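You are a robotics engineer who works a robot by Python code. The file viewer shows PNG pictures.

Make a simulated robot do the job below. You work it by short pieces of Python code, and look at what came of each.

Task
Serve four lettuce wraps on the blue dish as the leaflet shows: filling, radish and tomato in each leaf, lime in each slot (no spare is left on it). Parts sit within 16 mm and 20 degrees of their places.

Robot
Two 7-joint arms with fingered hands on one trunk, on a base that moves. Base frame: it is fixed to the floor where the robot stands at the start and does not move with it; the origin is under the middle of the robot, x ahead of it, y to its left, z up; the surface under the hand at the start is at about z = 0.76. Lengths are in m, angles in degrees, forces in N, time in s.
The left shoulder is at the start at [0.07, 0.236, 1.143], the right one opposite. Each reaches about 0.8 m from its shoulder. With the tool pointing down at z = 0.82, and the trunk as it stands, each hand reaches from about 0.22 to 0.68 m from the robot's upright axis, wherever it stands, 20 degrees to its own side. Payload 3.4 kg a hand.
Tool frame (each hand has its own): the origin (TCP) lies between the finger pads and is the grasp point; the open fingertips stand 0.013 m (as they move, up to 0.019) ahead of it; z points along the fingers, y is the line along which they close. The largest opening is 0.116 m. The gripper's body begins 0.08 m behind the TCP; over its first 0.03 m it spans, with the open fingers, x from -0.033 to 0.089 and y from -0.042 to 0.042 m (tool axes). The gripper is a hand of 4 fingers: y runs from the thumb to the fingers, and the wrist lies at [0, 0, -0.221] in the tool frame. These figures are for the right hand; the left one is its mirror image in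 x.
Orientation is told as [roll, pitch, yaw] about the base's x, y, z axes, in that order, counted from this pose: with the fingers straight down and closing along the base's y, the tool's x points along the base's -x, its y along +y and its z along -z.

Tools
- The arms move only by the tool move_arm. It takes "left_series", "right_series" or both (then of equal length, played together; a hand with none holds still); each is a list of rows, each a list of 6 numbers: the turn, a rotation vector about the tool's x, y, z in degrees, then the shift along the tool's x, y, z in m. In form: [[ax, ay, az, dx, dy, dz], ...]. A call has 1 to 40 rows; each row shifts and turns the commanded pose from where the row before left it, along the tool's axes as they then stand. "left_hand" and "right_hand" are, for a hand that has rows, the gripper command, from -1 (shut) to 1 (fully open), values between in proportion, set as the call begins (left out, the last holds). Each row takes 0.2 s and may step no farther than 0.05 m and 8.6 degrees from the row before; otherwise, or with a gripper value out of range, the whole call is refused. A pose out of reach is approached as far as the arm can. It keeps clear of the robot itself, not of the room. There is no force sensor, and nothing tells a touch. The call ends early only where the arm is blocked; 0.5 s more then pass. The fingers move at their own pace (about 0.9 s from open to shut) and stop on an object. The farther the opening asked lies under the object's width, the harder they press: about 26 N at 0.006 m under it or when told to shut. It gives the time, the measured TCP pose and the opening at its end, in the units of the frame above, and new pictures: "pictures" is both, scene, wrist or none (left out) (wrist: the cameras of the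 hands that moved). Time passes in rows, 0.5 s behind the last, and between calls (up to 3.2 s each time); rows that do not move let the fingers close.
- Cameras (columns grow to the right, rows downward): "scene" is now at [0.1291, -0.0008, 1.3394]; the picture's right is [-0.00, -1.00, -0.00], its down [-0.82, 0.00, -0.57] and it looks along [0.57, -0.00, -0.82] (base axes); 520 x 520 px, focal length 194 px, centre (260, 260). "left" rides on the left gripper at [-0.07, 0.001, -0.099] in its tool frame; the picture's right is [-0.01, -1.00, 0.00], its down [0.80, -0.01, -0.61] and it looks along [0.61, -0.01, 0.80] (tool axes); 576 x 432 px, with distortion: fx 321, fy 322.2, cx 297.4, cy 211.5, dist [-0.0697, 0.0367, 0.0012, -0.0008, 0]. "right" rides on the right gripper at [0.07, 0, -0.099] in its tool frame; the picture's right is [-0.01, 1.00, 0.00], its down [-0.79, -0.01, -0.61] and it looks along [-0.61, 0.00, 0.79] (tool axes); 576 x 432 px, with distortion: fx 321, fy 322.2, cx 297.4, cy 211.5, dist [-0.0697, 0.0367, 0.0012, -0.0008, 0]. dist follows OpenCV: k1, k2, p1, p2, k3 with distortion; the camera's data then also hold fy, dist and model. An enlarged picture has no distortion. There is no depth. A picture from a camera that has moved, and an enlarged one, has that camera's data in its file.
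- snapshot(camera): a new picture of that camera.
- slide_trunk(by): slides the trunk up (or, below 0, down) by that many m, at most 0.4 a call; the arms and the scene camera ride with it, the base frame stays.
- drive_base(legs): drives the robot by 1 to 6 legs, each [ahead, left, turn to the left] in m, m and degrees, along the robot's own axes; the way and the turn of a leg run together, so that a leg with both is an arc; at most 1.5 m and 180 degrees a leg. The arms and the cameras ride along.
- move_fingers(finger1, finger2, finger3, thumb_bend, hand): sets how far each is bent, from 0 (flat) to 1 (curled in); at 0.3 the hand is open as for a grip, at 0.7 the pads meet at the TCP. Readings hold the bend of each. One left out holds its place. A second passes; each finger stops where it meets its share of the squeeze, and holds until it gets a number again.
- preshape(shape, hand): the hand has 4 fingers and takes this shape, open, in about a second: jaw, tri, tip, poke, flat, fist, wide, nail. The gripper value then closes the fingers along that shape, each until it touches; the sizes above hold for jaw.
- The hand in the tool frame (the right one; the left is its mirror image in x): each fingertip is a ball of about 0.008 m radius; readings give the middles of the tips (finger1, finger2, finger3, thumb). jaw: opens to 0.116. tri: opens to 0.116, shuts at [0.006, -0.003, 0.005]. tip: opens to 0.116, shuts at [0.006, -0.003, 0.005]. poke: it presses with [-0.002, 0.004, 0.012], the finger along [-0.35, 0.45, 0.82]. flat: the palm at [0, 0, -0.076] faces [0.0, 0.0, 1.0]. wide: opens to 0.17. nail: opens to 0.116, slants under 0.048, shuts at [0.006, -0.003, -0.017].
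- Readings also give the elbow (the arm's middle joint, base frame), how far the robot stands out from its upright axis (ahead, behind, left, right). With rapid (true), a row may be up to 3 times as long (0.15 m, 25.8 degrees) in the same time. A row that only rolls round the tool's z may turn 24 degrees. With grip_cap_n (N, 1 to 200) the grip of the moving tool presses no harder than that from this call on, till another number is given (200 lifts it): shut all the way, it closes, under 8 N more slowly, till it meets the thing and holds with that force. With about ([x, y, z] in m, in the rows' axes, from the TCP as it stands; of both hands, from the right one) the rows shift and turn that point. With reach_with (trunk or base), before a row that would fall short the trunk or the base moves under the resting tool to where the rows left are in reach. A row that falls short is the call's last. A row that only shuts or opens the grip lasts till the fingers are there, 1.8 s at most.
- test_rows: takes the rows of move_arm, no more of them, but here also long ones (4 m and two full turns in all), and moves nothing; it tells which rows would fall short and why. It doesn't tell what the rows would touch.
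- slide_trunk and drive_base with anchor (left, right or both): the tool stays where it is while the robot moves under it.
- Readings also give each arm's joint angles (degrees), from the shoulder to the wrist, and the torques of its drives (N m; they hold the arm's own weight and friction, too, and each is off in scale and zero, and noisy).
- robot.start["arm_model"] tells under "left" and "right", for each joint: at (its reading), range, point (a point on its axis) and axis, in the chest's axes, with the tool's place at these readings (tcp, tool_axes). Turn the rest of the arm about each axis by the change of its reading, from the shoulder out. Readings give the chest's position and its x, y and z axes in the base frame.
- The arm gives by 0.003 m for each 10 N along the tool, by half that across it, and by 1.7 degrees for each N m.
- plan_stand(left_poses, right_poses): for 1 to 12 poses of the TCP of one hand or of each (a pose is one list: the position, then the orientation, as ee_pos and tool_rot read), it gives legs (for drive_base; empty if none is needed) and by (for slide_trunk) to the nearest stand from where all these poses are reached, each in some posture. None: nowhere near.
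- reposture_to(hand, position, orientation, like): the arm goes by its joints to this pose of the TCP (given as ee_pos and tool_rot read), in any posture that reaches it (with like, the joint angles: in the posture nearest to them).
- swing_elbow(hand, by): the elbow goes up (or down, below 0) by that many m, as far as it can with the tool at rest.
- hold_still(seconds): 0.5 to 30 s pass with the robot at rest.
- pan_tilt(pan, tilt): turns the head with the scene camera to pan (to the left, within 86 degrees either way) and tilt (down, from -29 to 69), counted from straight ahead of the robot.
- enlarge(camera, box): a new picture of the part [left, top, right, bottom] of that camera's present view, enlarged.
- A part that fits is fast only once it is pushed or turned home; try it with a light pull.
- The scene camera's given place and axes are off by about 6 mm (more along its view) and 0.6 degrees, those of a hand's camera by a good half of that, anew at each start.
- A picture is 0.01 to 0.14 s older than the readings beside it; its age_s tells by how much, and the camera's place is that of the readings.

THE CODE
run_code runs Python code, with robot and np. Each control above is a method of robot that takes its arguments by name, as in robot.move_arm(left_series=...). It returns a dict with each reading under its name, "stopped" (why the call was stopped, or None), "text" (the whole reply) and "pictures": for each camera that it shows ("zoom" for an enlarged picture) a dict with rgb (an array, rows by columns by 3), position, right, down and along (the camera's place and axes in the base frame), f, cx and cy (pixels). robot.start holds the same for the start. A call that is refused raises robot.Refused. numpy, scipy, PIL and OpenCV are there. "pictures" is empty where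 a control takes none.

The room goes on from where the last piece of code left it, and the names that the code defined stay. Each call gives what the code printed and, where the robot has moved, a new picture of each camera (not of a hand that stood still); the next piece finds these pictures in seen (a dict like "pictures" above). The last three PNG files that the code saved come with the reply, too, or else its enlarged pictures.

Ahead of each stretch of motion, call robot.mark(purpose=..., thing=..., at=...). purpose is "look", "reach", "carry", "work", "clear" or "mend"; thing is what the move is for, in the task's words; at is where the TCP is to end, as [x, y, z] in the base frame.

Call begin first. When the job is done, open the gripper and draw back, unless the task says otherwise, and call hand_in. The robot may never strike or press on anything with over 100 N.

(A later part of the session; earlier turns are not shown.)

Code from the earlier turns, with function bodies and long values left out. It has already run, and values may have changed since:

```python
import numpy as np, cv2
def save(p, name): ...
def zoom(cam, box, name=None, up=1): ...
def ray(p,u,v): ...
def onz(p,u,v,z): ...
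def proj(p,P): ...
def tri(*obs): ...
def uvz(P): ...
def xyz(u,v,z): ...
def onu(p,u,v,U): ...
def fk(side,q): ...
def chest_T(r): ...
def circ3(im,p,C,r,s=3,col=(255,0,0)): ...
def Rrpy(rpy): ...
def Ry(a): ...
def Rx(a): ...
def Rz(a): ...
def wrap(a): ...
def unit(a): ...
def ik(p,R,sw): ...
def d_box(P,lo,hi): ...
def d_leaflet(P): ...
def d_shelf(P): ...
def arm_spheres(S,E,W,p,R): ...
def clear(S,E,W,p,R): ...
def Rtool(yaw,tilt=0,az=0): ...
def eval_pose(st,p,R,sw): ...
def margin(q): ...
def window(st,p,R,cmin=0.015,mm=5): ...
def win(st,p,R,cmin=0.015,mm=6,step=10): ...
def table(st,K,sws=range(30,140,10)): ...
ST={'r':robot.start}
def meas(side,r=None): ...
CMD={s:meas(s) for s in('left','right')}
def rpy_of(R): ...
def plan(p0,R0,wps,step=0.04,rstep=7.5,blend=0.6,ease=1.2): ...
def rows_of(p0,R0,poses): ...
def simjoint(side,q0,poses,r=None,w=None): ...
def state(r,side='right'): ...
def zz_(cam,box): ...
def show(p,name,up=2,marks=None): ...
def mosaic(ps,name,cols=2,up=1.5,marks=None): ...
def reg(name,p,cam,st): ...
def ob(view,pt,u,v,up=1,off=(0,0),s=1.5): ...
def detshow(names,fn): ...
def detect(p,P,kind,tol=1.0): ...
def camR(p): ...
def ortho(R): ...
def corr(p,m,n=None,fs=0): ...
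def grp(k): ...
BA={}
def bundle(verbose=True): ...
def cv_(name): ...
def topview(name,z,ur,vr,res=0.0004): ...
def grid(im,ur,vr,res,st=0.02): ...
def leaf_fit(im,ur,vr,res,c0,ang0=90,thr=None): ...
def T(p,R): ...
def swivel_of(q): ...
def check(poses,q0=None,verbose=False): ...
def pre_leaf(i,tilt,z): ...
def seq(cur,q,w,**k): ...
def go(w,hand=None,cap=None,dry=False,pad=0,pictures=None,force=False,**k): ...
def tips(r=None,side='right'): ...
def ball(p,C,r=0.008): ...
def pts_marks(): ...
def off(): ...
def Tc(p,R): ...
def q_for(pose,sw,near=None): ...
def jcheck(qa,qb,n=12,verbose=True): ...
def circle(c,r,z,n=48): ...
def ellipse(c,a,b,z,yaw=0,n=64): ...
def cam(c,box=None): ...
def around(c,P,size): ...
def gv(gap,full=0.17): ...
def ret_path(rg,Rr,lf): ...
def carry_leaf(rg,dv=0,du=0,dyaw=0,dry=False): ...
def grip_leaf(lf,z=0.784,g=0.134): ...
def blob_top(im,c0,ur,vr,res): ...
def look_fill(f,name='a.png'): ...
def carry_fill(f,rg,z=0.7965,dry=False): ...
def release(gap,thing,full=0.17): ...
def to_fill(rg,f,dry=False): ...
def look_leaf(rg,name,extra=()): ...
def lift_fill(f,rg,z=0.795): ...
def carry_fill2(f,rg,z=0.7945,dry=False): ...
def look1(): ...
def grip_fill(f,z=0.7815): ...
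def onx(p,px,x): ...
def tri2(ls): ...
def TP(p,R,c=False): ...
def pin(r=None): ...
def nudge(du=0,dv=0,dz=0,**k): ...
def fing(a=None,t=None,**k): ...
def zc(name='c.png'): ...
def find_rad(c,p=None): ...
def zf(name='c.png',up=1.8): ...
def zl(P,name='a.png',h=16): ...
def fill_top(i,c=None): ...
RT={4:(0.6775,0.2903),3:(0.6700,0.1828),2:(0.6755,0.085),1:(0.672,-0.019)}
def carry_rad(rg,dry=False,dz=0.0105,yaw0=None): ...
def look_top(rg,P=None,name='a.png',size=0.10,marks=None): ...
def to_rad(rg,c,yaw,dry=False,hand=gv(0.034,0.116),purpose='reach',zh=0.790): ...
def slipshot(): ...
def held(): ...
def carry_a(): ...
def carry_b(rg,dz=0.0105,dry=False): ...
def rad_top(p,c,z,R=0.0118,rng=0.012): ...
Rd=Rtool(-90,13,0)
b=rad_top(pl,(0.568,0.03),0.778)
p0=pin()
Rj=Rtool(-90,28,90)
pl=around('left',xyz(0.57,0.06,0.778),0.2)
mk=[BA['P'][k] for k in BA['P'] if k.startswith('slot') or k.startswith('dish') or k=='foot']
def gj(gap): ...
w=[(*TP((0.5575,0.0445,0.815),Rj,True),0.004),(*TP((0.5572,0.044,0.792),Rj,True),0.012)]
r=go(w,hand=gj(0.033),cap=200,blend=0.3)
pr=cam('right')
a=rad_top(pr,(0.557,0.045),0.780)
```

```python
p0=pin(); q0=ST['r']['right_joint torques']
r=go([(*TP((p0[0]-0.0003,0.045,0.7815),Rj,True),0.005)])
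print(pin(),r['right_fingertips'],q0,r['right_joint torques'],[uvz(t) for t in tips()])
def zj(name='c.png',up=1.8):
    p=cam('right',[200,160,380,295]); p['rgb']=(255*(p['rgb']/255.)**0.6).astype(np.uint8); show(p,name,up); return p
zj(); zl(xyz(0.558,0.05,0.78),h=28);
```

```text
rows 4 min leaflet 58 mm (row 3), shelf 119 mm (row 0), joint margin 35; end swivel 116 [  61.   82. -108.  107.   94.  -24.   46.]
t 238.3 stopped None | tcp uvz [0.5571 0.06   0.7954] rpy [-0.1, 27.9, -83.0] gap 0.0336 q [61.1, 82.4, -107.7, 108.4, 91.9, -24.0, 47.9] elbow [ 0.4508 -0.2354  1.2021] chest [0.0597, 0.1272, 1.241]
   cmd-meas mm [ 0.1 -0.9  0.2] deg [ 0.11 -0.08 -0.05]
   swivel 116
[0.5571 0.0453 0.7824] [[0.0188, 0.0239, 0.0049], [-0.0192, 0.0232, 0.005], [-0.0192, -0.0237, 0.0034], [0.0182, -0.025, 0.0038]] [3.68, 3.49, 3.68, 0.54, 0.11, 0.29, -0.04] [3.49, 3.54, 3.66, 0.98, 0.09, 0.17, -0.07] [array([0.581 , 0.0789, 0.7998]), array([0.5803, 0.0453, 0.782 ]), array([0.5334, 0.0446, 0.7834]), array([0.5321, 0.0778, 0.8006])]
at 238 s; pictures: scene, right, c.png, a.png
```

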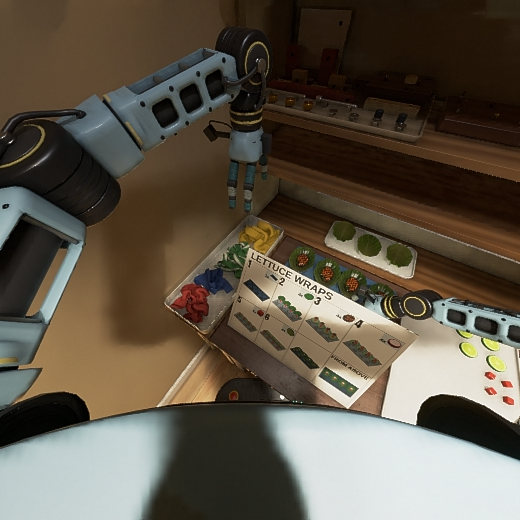

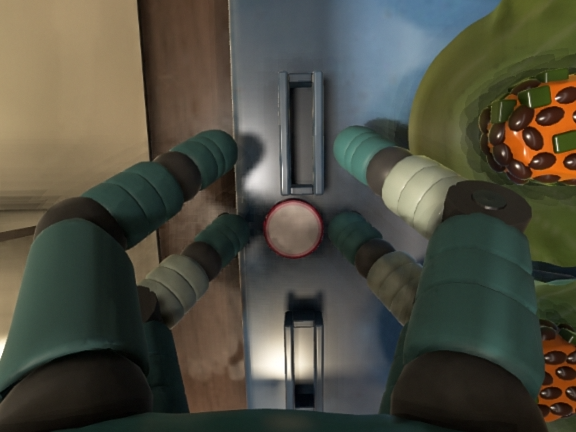

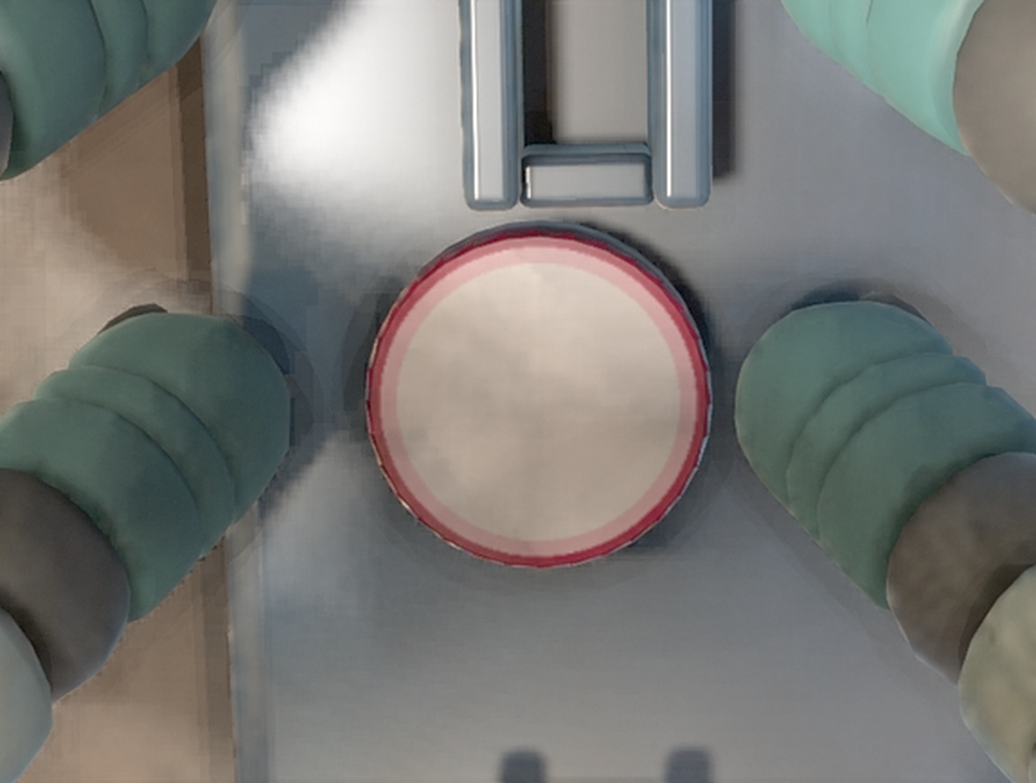

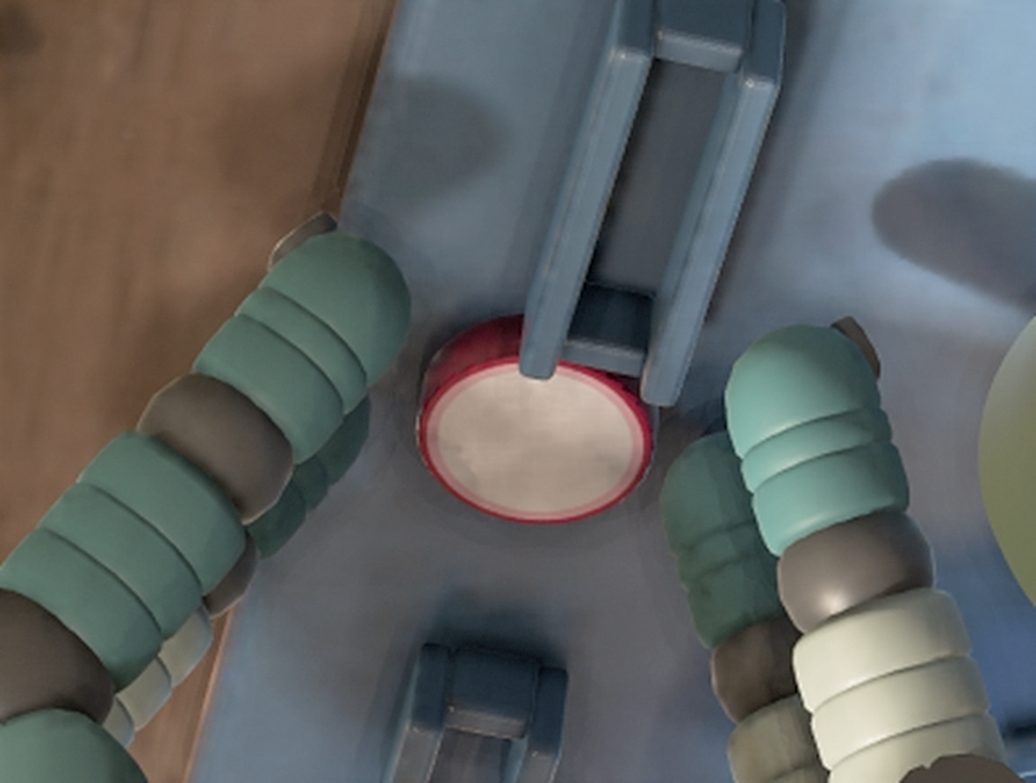

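```python
def radsize():
    p=cam('right',[200,160,380,295]); im=p['rgb'].astype(np.float32)
    red=(im[...,0]-im[...,1])/(im[...,0]+20); col=red[:,280:296].mean(1)
    ys=np.nonzero(col[60:380]>0.3)[0]+60
    return p,(int(ys.min()),int(ys.max()),int(ys.max()-ys.min())) if len(ys) else None
sh=[radsize()]
r=nudge(0.0016,0,0,hand=-1,cap=1.5,pad=3); print(pin(),r['right_fingertips'],r['right_joint torques']); sh.append(radsize())
r=nudge(0,0,-0.003); print(pin(),r['right_fingertips'],r['right_joint torques']); sh.append(radsize())
print([s_[1] for s_ in sh])
pl=zl(xyz(0.558,0.05,0.78),'b.png',h=28)
for s_ in sh: s_[0]['rgb']=(255*(s_[0]['rgb']/255.)**0.6).astype(np.uint8)
mosaic([s_[0] for s_ in sh]+[pl],'a.png',2,1.4); import os; os.remove('b.png')
```

```text
rows 4 min leaflet 60 mm (row 0), shelf 122 mm (row 2), joint margin 37; end swivel 116 [  61.   82. -107.  107.   94.  -24.   46.]
t 239.6 stopped None | tcp uvz [0.5592 0.0609 0.795 ] rpy [0.2, 27.8, -83.0] gap 0.0083 q [61.2, 82.1, -107.5, 108.0, 92.0, -24.2, 47.9] elbow [ 0.4481 -0.2353  1.2014] chest [0.0594, 0.1273, 1.2409]
   cmd-meas mm [-0.4 -1.9  0.6] deg [0.18 0.2  0.09]
   swivel 115
[0.5592 0.0462 0.7821] [[0.0196, 0.008, 0.0046], [-0.0188, 0.0143, 0.0053], [-0.019, -0.0259, 0.0054], [0.0185, -0.0085, 0.0048]] [3.15, 3.61, 3.16, 0.57, 0.23, 0.05, -0.09]
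rows 1 min leaflet 59 mm (row 0), shelf 123 mm (row 0), joint margin 38; end swivel 116 [  61.   81. -107.  106.   95.  -24.   45.]
t 240.4 stopped None | tcp uvz [0.5589 0.0609 0.7948] rpy [0.1, 27.9, -83.0] gap 0.0082 q [61.1, 82.0, -107.5, 108.0, 92.1, -24.1, 47.8] elbow [ 0.448  -0.2371  1.1992] chest [0.0603, 0.1284, 1.2409]
   cmd-meas mm [-0.1 -1.9 -2.2] deg [0.09 0.1  0.05]
   swivel 115
[0.5589 0.0463 0.7818] [[0.0195, 0.007, 0.0035], [-0.0196, 0.0138, 0.0043], [-0.0188, -0.0236, 0.0043], [0.0177, -0.0084, 0.0043]] [2.79, 3.14, 2.74, 0.16, 0.02, -0.03, -0.01]
[(128, 314, 186), (145, 314, 169), (147, 316, 169)]
at 241 s; pictures: scene, right, a.png
```

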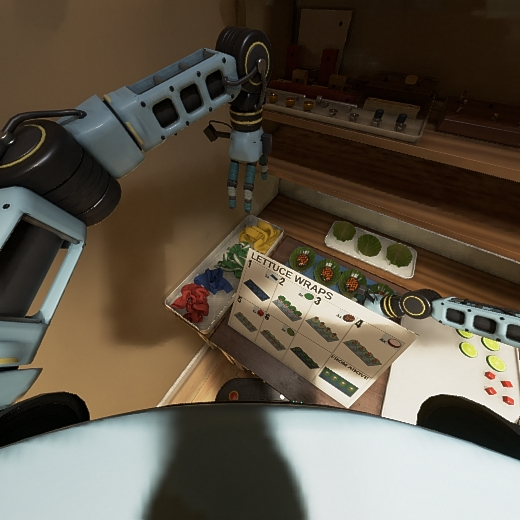

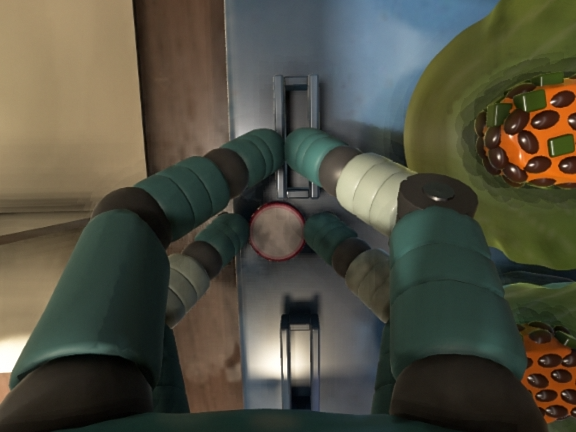

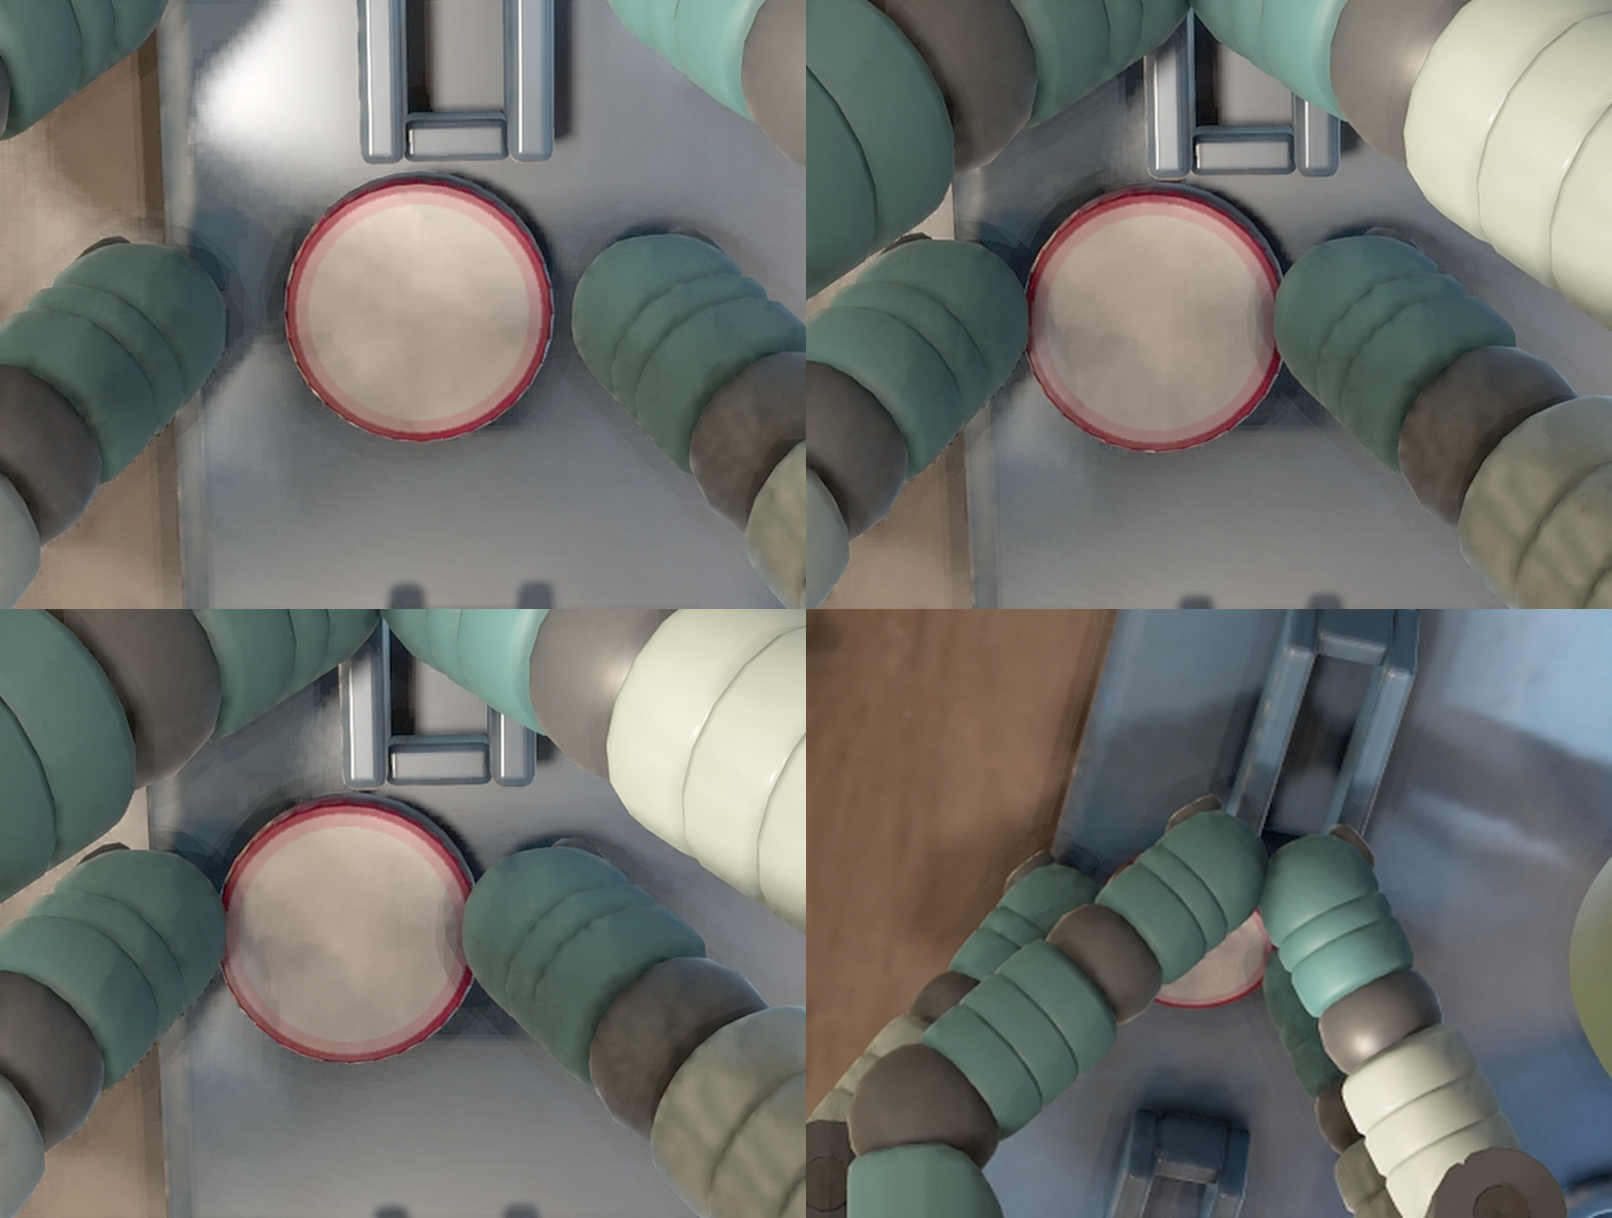

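```python
robot.mark(purpose='mend',thing='radish slice',at=list(TP((0.566,0.078,0.791),Rj)[0]))
p0=pin(); o_=off(); o_[2]=0.0005
def TPo(p,R): P,Rb=TP(p,R); return (P+o_,Rb)
w=[(*TPo((p0[0]+0.001,p0[1]-0.001,0.8005),Rj),0.012),(*TPo((0.5655,0.076,0.802),Rj),0.025),(*TPo((0.566,0.078,0.7925),Rj),0.006)]
r=go(w,blend=0.25,ease=0.8)
print(pin(),r['right_fingertips'],r['right_joint torques'])
s_=radsize(); print(s_[1]); zj(); zl(xyz(0.562,0.078,0.79),h=28);
```

```text
rows 6 min leaflet 56 mm (row 5), shelf 107 mm (row 3), joint margin 34; end swivel 111 [  63.   78. -106.  107.   89.  -27.   54.]
t 243.9 stopped None | tcp uvz [0.5656 0.0937 0.8072] rpy [0.1, 27.9, -83.0] gap 0.0 q [66.7, 78.3, -109.9, 108.1, 87.9, -26.4, 55.8] elbow [ 0.4645 -0.2207  1.1978] chest [0.0615, 0.1282, 1.2411]
   cmd-meas mm [ 0.3 -3.  -1.2] deg [0.09 0.1  0.05]
   swivel 112
[0.5656 0.079  0.7942] [[0.02, 0.0065, 0.0059], [-0.0196, 0.0054, 0.0052], [-0.0193, -0.0138, 0.0045], [0.0187, -0.0063, 0.0062]] [3.93, 3.05, 2.94, 1.1, 0.15, -0.1, -0.05]
(350, 364, 14)
at 244 s; pictures: scene, right, c.png, a.png
```

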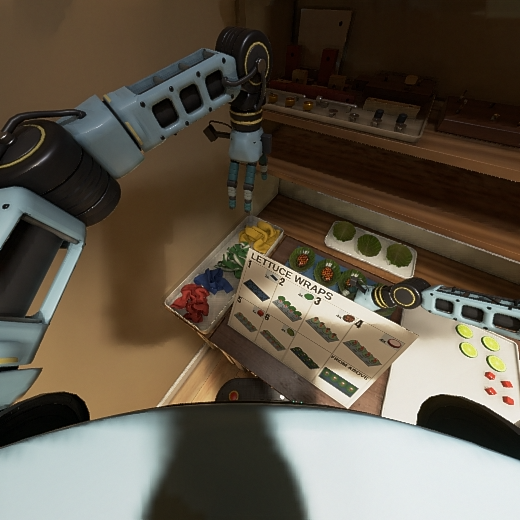

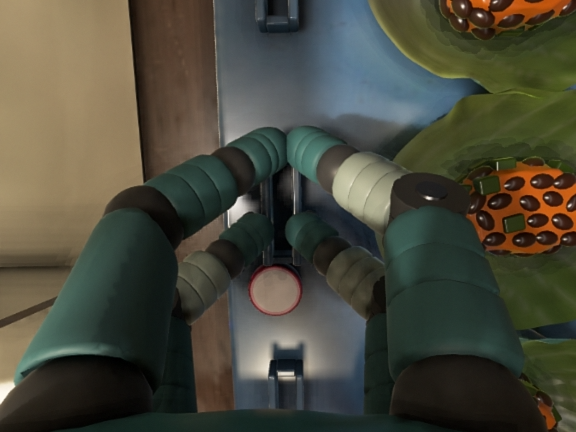

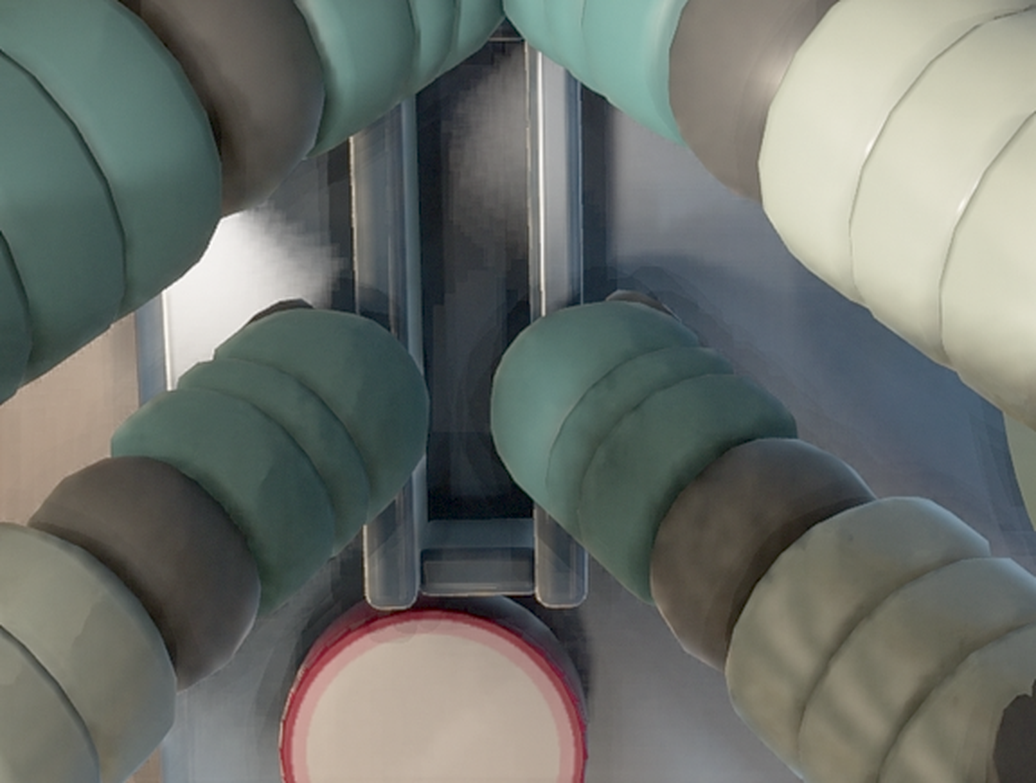

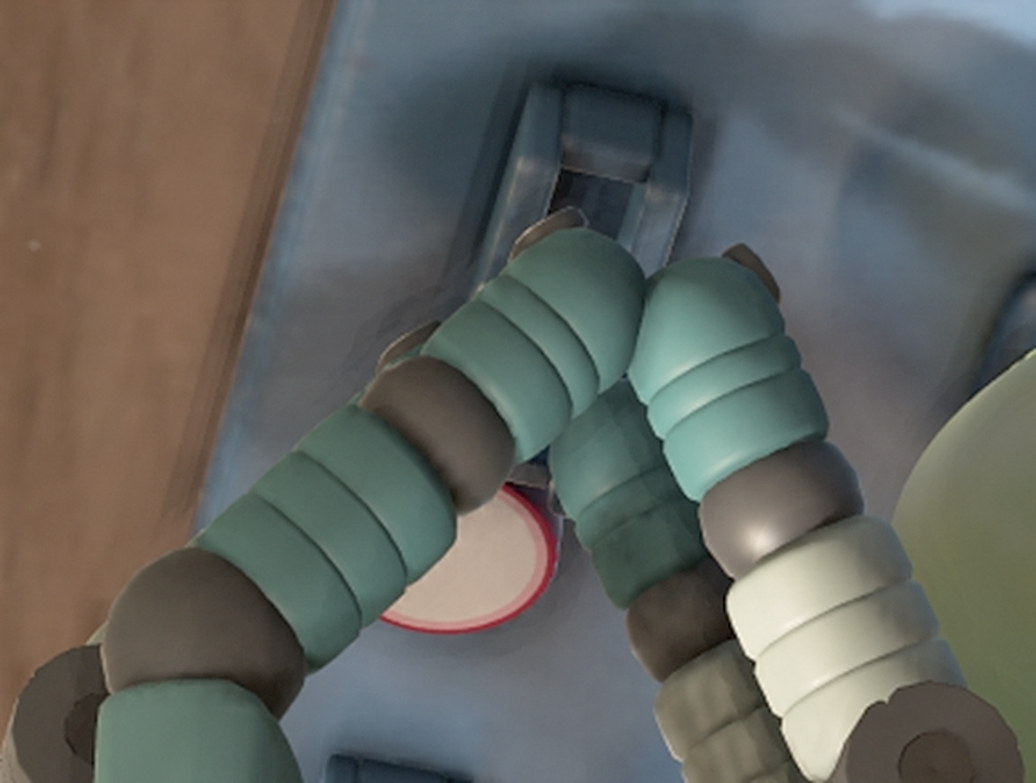

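```python
pr=cam('right'); a=rad_top(pr,(0.559,0.047),0.781); pl=around('left',xyz(0.559,0.047,0.781),0.08); b=rad_top(pl,(0.559,0.047),0.781); print(a,b,pin())
w=[(*TPo((0.565,0.076,0.7985),Rj),0.008),(*TPo((a[0]+0.002,a[1]+0.004,0.796),Rj),0.02),(*TPo((a[0]+0.002,a[1],0.789),Rj),0.01)]
r=go(w,hand=gj(0.032),cap=200,blend=0.3)
print(pin(),r['right_fingertips'],r['right_joint torques'])
pr=cam('right'); a=rad_top(pr,(0.559,0.047),0.781); print(a)
zj(); zl(xyz(0.56,0.05,0.785),h=28);
```

```text
[0.557  0.0464] [0.5594 0.0448] [0.5656 0.079  0.7942]
rows 5 min leaflet 57 mm (row 0), shelf 110 mm (row 0), joint margin 35; end swivel 116 [  65.   83. -111.  109.   94.  -25.   46.]
t 245.4 stopped None | tcp uvz [0.5606 0.0615 0.8025] rpy [0.0, 27.9, -83.1] gap 0.0323 q [64.7, 83.1, -110.2, 109.2, 92.5, -24.9, 47.9] elbow [ 0.4472 -0.2384  1.2054] chest [0.0615, 0.128, 1.241]
   cmd-meas mm [-1.7 -2.5 -0. ] deg [0.1  0.01 0.1 ]
   swivel 115
[0.5606 0.0469 0.7895] [[0.0187, 0.0241, 0.0049], [-0.0191, 0.0243, 0.0035], [-0.0189, -0.0244, 0.005], [0.0177, -0.0238, 0.0047]] [3.76, 4.05, 3.69, 0.72, 0.21, 0.3, -0.1]
[0.557  0.0456]
at 245 s; pictures: scene, right, c.png, a.png
```

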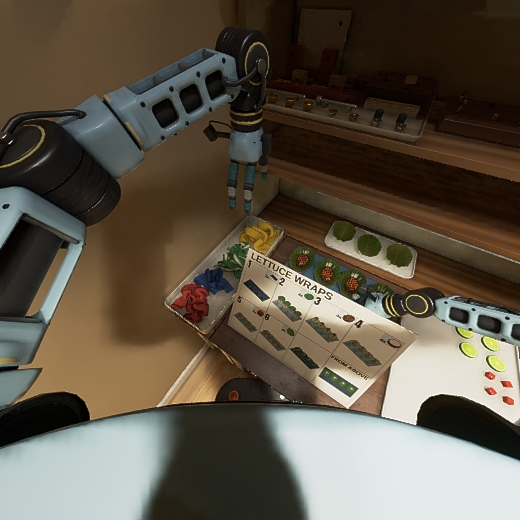

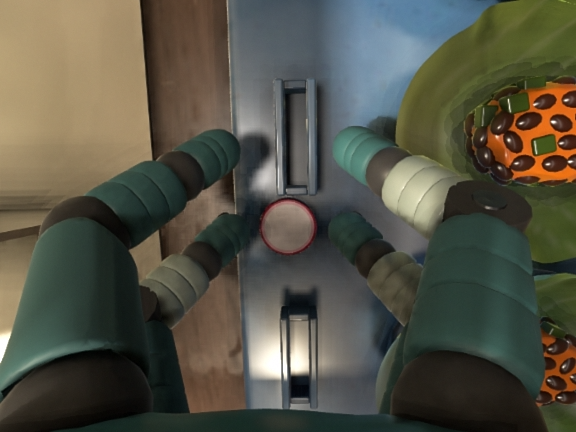

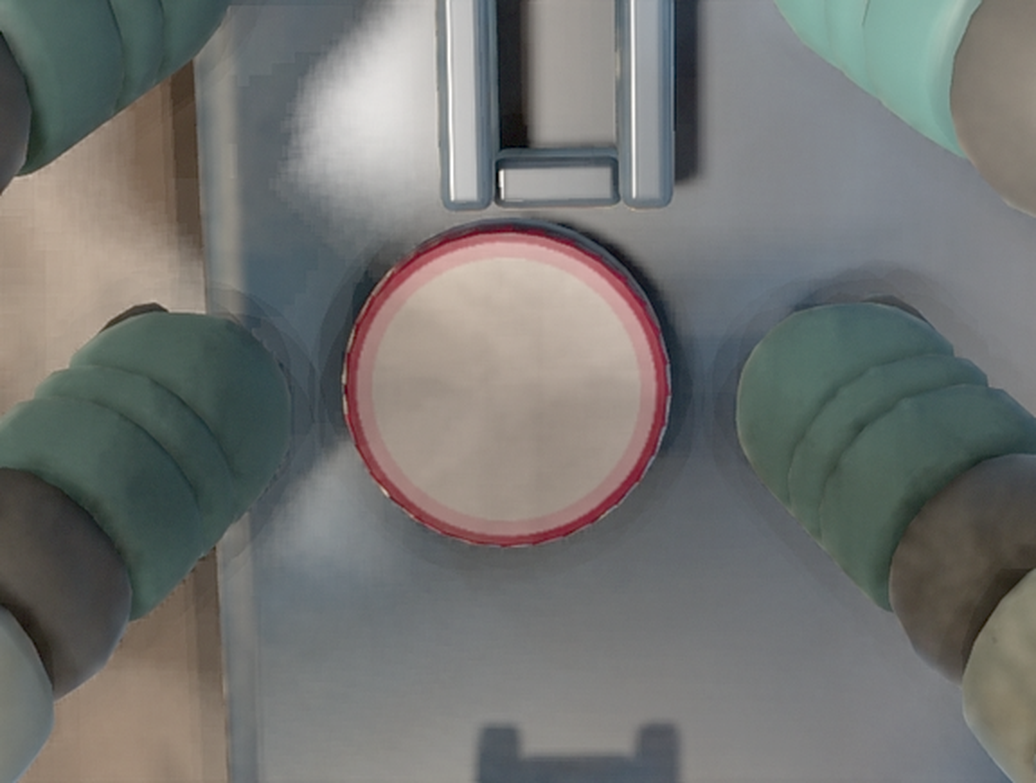

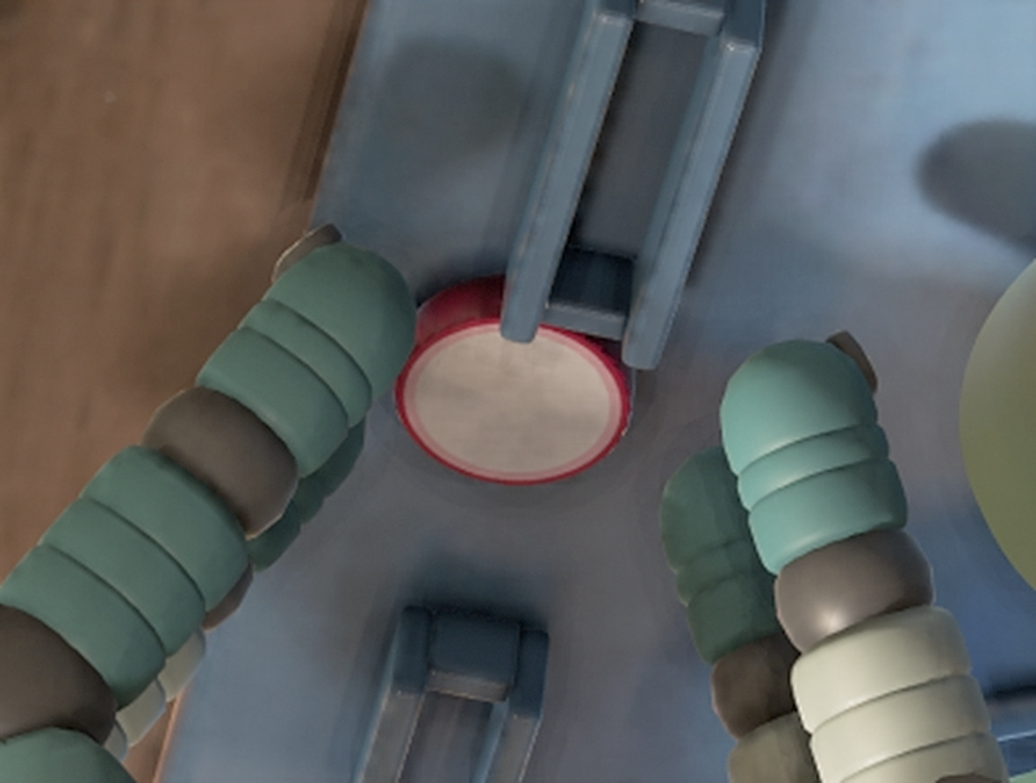

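```python
P,R=CMD['right']
r=go([(P+xyz(0.0012,-0.0003,-0.0058),R,0.004)],ease=0.5); print(pin(),r['right_fingertips'])
r=go([CMD['right']],hand=-1,cap=4,pad=1,ease=0.01); print(pin(),r['right_fingertips']); sh=[radsize()]
r=nudge(0,0,-0.0022); print(pin(),r['right_fingertips'],r['right_joint torques']); sh.append(radsize())
P,R=CMD['right']
r=go([(P+xyz(0,0,0.003),R,0.003),(P+xyz(0,-0.001,0.009),R,0.006)],ease=0.3,blend=0); print(pin(),r['right_fingertips']); sh.append(radsize())
print([s_[1] for s_ in sh])
pl=zl(xyz(0.558,0.05,0.785),'b.png',h=28)
for s_ in sh: s_[0]['rgb']=(255*(s_[0]['rgb']/255.)**0.6).astype(np.uint8)
mosaic([s_[0] for s_ in sh]+[pl],'a.png',2,1.4); os.remove('b.png')
```

```text
rows 2 min leaflet 60 mm (row 0), shelf 120 mm (row 0), joint margin 36; end swivel 116 [  64.   82. -110.  107.   95.  -24.   46.]
t 246.2 stopped None | tcp uvz [0.5614 0.0615 0.797 ] rpy [0.0, 27.9, -83.1] gap 0.0323 q [64.1, 82.2, -110.3, 107.9, 93.4, -24.2, 46.9] elbow [ 0.4503 -0.2325  1.2041] chest [0.0616, 0.128, 1.241]
   cmd-meas mm [-1.3 -2.8 -0.3] deg [0.1  0.01 0.1 ]
   swivel 116
[0.5614 0.0469 0.784 ] [[0.0187, 0.0241, 0.0049], [-0.0191, 0.0243, 0.0035], [-0.0189, -0.0244, 0.005], [0.0177, -0.0238, 0.0047]]
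rows 2 min leaflet 61 mm (row 1), shelf 121 mm (row 0), joint margin 37; end swivel 116 [  64.   82. -110.  107.   95.  -24.   46.]
t 248.0 stopped None | tcp uvz [0.5611 0.0615 0.797 ] rpy [0.0, 27.9, -83.1] gap 0.0053 q [64.1, 82.2, -110.3, 107.9, 93.3, -24.2, 47.0] elbow [ 0.4503 -0.2325  1.2041] chest [0.0611, 0.1281, 1.241]
   cmd-meas mm [-1.  -2.7 -0.3] deg [0.1  0.01 0.1 ]
   swivel 116
[0.561  0.0468 0.784 ] [[0.0193, 0.0071, 0.0039], [-0.0188, 0.0161, 0.0037], [-0.0181, -0.015, 0.0039], [0.018, -0.0064, 0.0043]]
rows 1 min leaflet 61 mm (row 0), shelf 121 mm (row 0), joint margin 37; end swivel 116 [  64.   82. -110.  107.   95.  -24.   45.]
t 248.8 stopped None | tcp uvz [0.5613 0.0616 0.7975] rpy [0.1, 27.8, -83.0] gap 0.0034 q [64.1, 82.2, -110.3, 107.8, 93.2, -24.2, 47.1] elbow [ 0.4503 -0.2325  1.2041] chest [0.0598, 0.1285, 1.24]
   cmd-meas mm [-1.2 -2.8 -3. ] deg [0.19 0.11 0.05]
   swivel 116
[0.5613 0.0469 0.7846] [[0.0193, 0.0071, 0.0039], [-0.0185, 0.0129, 0.0025], [-0.0191, -0.0132, 0.0033], [0.0171, -0.0049, 0.0045]] [2.84, 3.45, 2.22, 0.09, -0.11, -0.23, -0.05]
rows 3 min leaflet 61 mm (row 1), shelf 117 mm (row 2), joint margin 36; end swivel 115 [  65.   83. -110.  108.   95.  -25.   45.]
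t 250.1 stopped None | tcp uvz [0.5605 0.0602 0.804 ] rpy [0.0, 27.9, -83.1] gap 0.004 q [64.5, 83.4, -109.8, 109.2, 92.9, -25.2, 47.4] elbow [ 0.4467 -0.2382  1.2042] chest [0.0605, 0.1271, 1.2411]
   cmd-meas mm [-0.4 -2.5 -0.5] deg [0.1  0.01 0.1 ]
   swivel 115
[0.5605 0.0456 0.791 ] [[0.0193, 0.0071, 0.0039], [-0.0185, 0.0129, 0.0025], [-0.0189, -0.0107, 0.0031], [0.0179, -0.0065, 0.0037]]
[(126, 309, 183), (126, 308, 182), (124, 306, 182)]
at 250 s; pictures: scene, right, a.png
```

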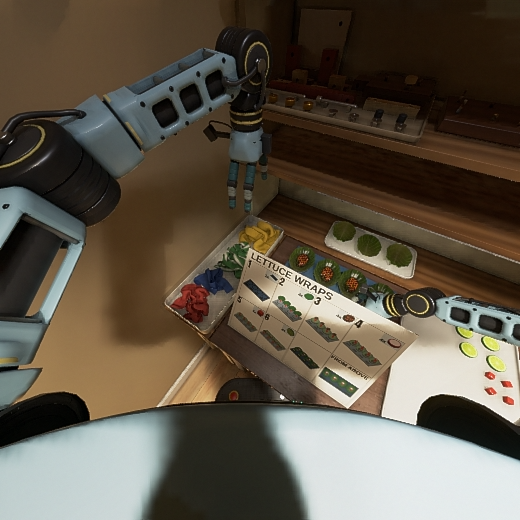

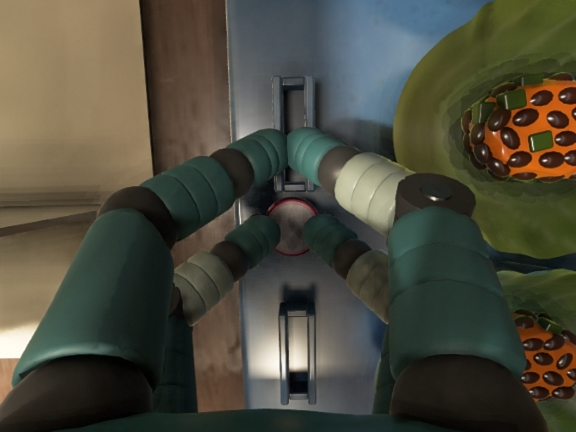

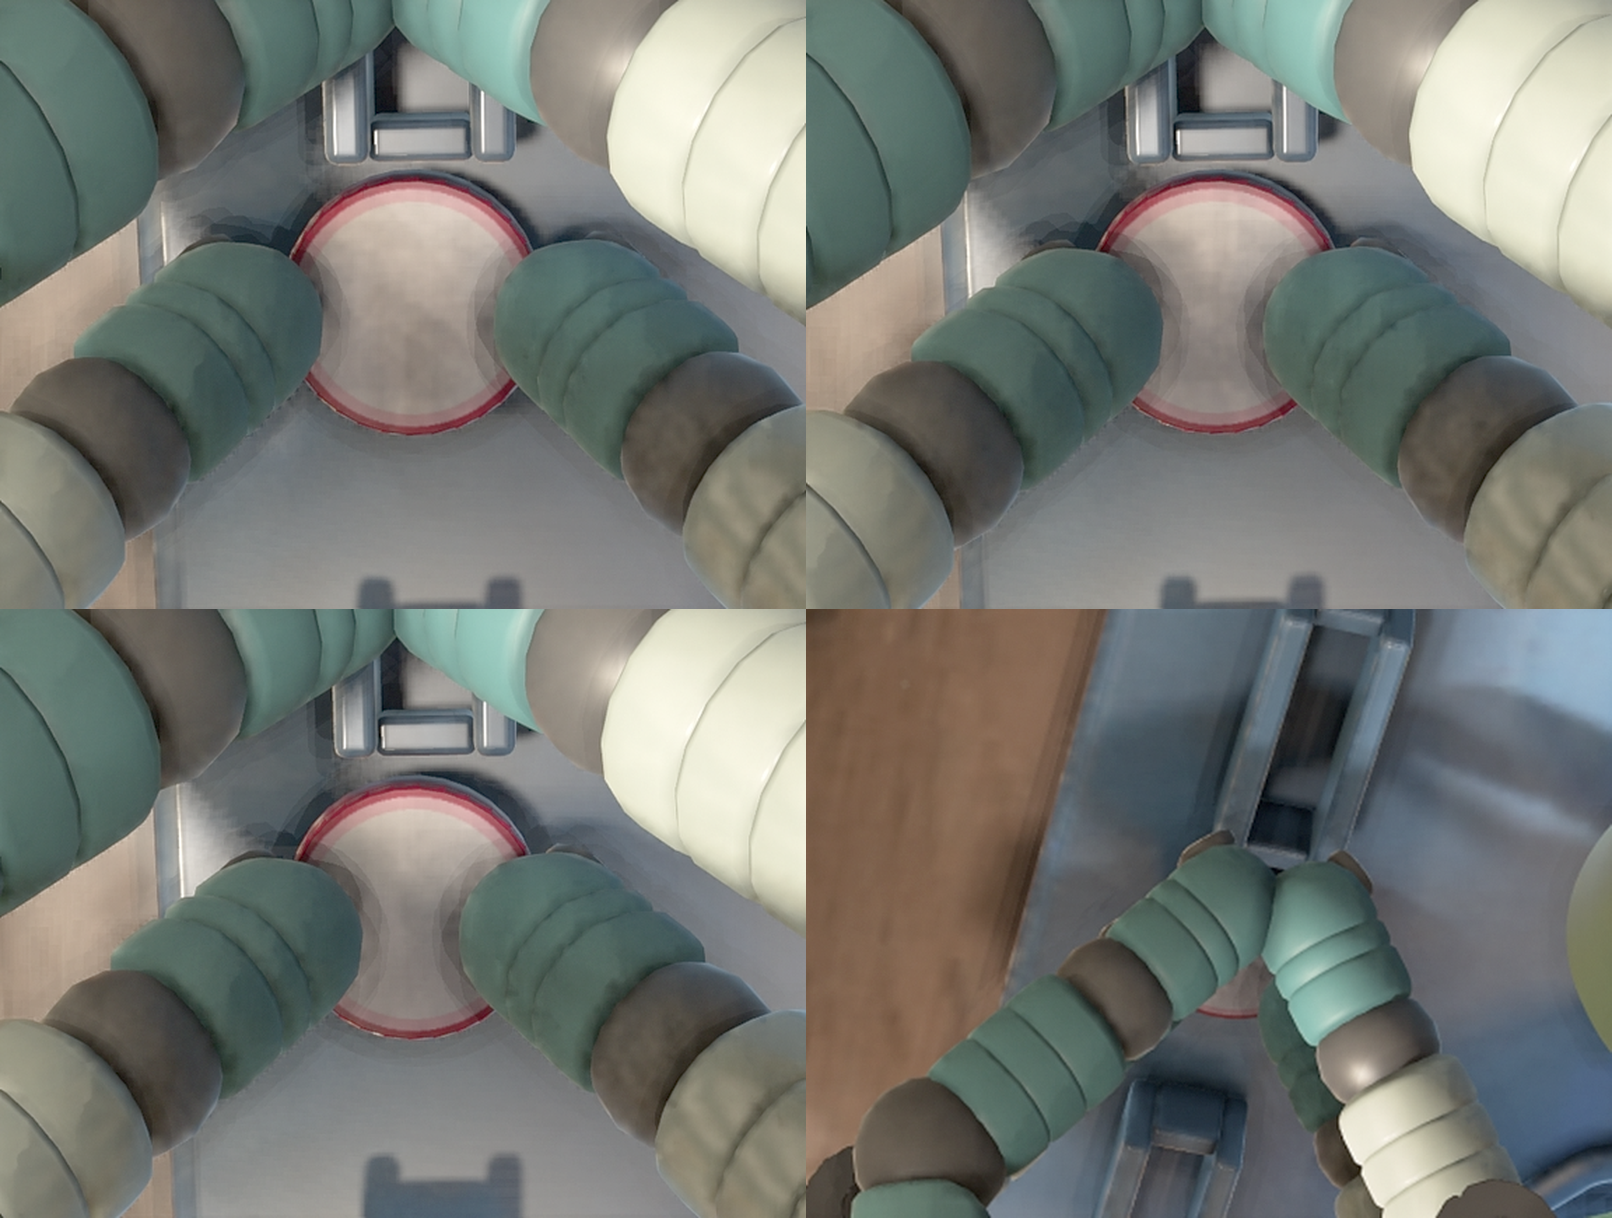

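```python
s_=radsize(); print(s_[1])
p=cam('right',[245,190,341,262]); p['rgb']=(255*(p['rgb']/255.)**0.55).astype(np.uint8)
pl=cam('left'); q=proj(pl,xyz(0.56,0.047,0.786))[0]; h=16; pl=cam('left',[int(q[0]-h),int(q[1]-12),int(q[0]+h),int(q[1]+12)]); pl['rgb']=(255*(pl['rgb']/255.)**0.55).astype(np.uint8)
mosaic([p,pl],'a.png',2,1.6)
mosaic([p,pl],'b.png',2,1.6,[ellipse((0.5595,0.0458),0.0127,0.0127,z) for z in (0.7812,0.788)])
print([uvz(t) for t in tips()])
```

```text
(124, 306, 182)
[array([0.5677, 0.0791, 0.8096]), array([0.5734, 0.045 , 0.7931]), array([0.5498, 0.045 , 0.7924]), array([0.554 , 0.0778, 0.8091])]
at 250 s; pictures: a.png, b.png
```

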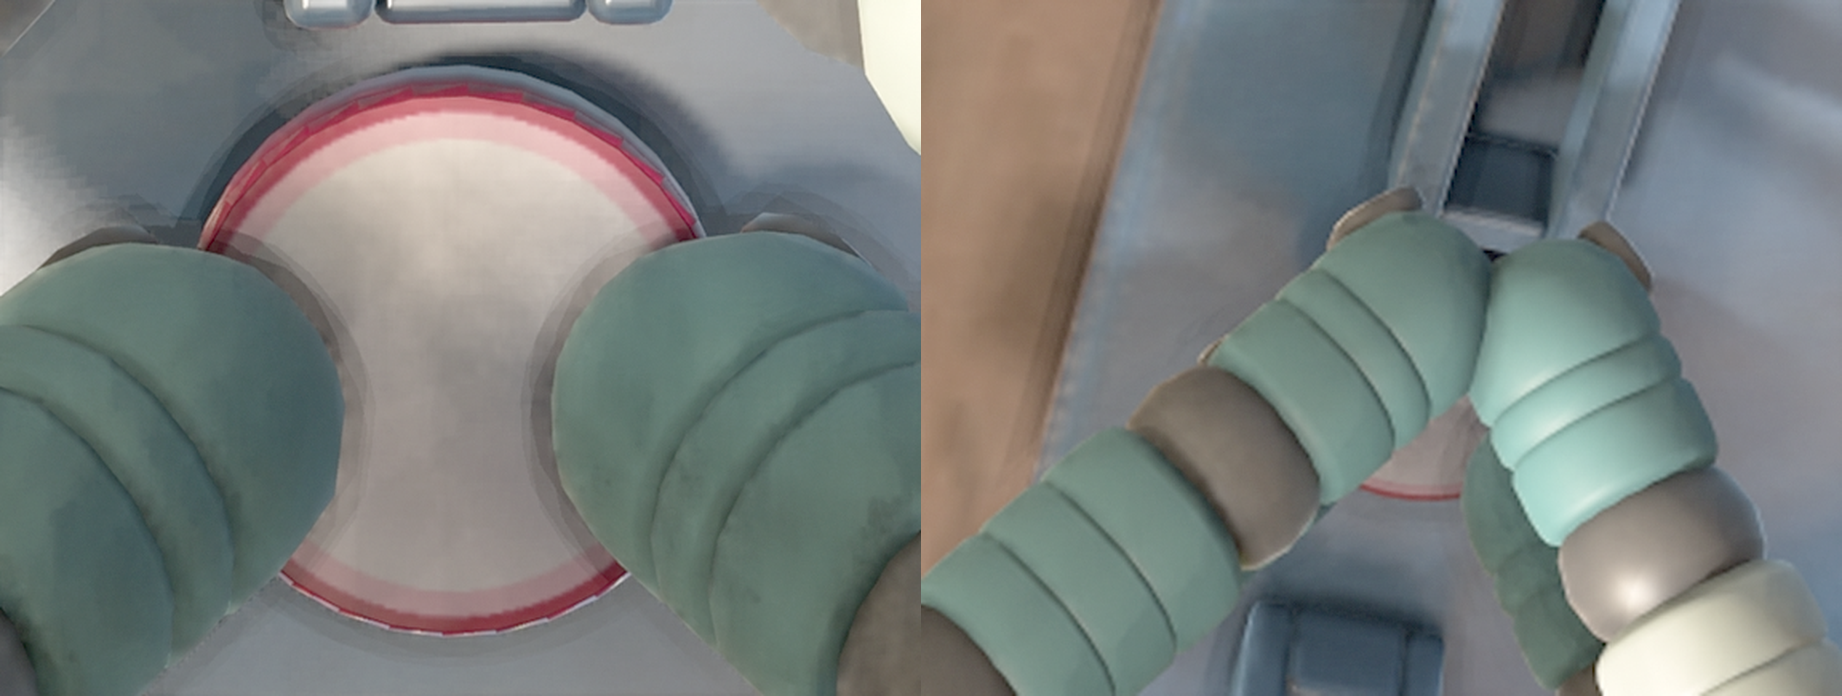

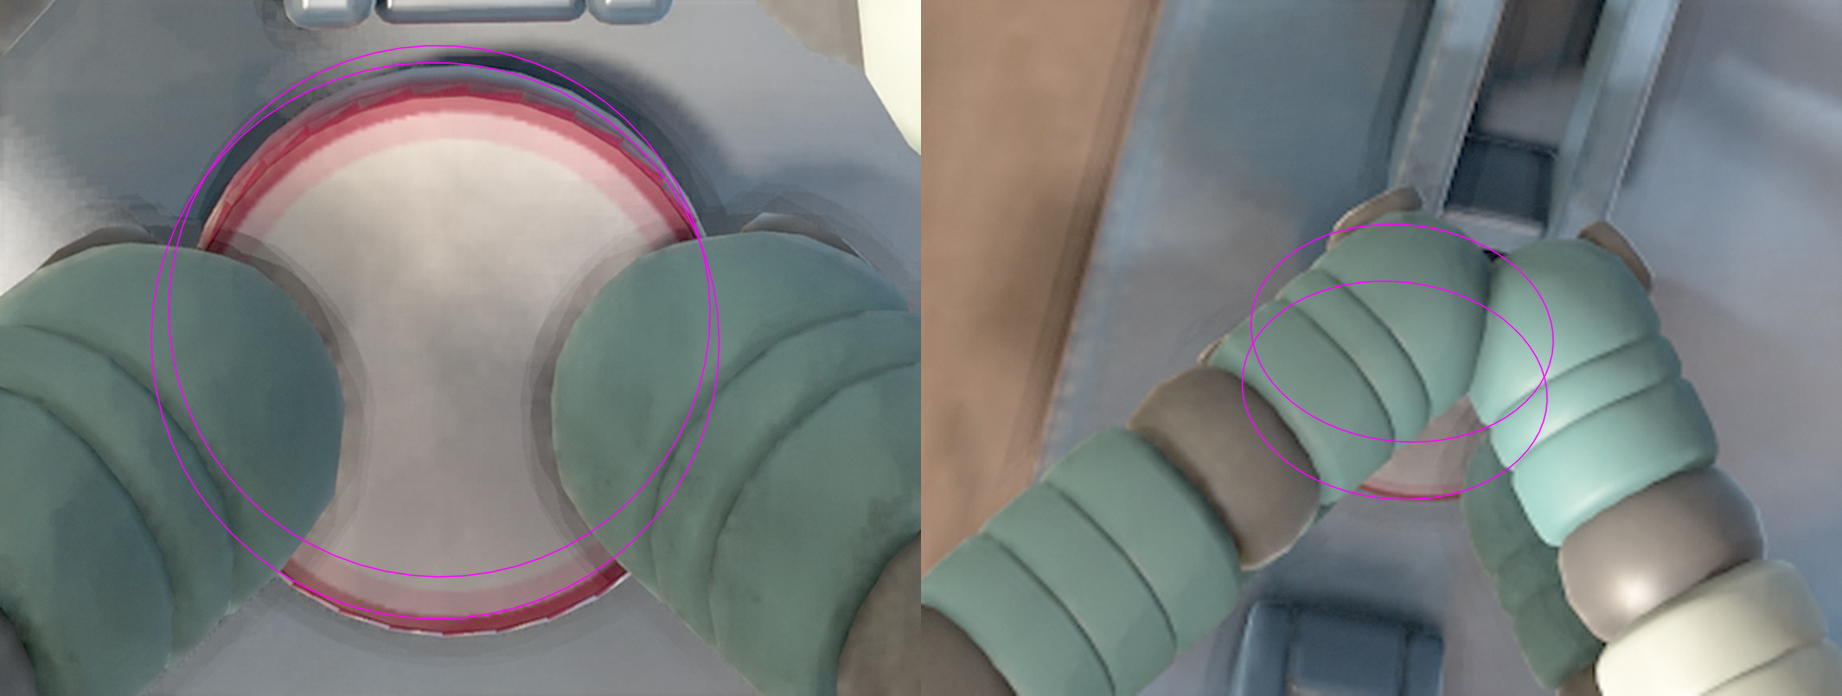

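```python
robot.mark(purpose='carry',thing='radish slice onto a filling',at=list(TP((*RT[2],0.81),Rj)[0]))
def radfit():
    p=cam('right',[245,190,341,262]); im=p['rgb'].astype(np.float32)
    red=cv2.GaussianBlur((im[...,0]-im[...,1])/(im[...,0]+20),(0,0),1); col=red[:,272:290].mean(1)
    ys=np.nonzero(col>0.3)[0]
    return p,(int(ys.min()),int(ys.max()),int(ys.max()-ys.min())) if len(ys) else None
sh=[radfit()]
P,R=CMD['right']
r=go([(P+xyz(0.002,-0.012,0.012),R,0.004)],ease=0.5); print(pin(),r['right_fingertips']); sh.append(radfit())
print([s_[1] for s_ in sh])
for s_ in sh: s_[0]['rgb']=(255*(s_[0]['rgb']/255.)**0.6).astype(np.uint8)
mosaic([s_[0] for s_ in sh],'a.png',2,1.4); zl(xyz(0.56,0.04,0.795),'b.png',h=24);
```

```text
rows 5 min leaflet 62 mm (row 0), shelf 110 mm (row 4), joint margin 34; end swivel 115 [  65.   86. -109.  110.   97.  -27.   42.]
t 251.5 stopped None | tcp uvz [0.5621 0.049  0.8158] rpy [0.0, 27.9, -83.0] gap 0.004 q [65.0, 86.5, -108.8, 110.7, 95.1, -27.0, 44.4] elbow [ 0.4394 -0.2472  1.2153] chest [0.0604, 0.127, 1.2411]
   cmd-meas mm [ 0.  -3.2 -0.3] deg [0.1  0.01 0.  ]
   swivel 115
[0.5621 0.0343 0.8028] [[0.0193, 0.0071, 0.0039], [-0.0185, 0.0129, 0.0025], [-0.0189, -0.0107, 0.0031], [0.0179, -0.0065, 0.0037]]
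[(51, 396, 345), (48, 396, 348)]
at 252 s; pictures: scene, right, a.png, b.png
```

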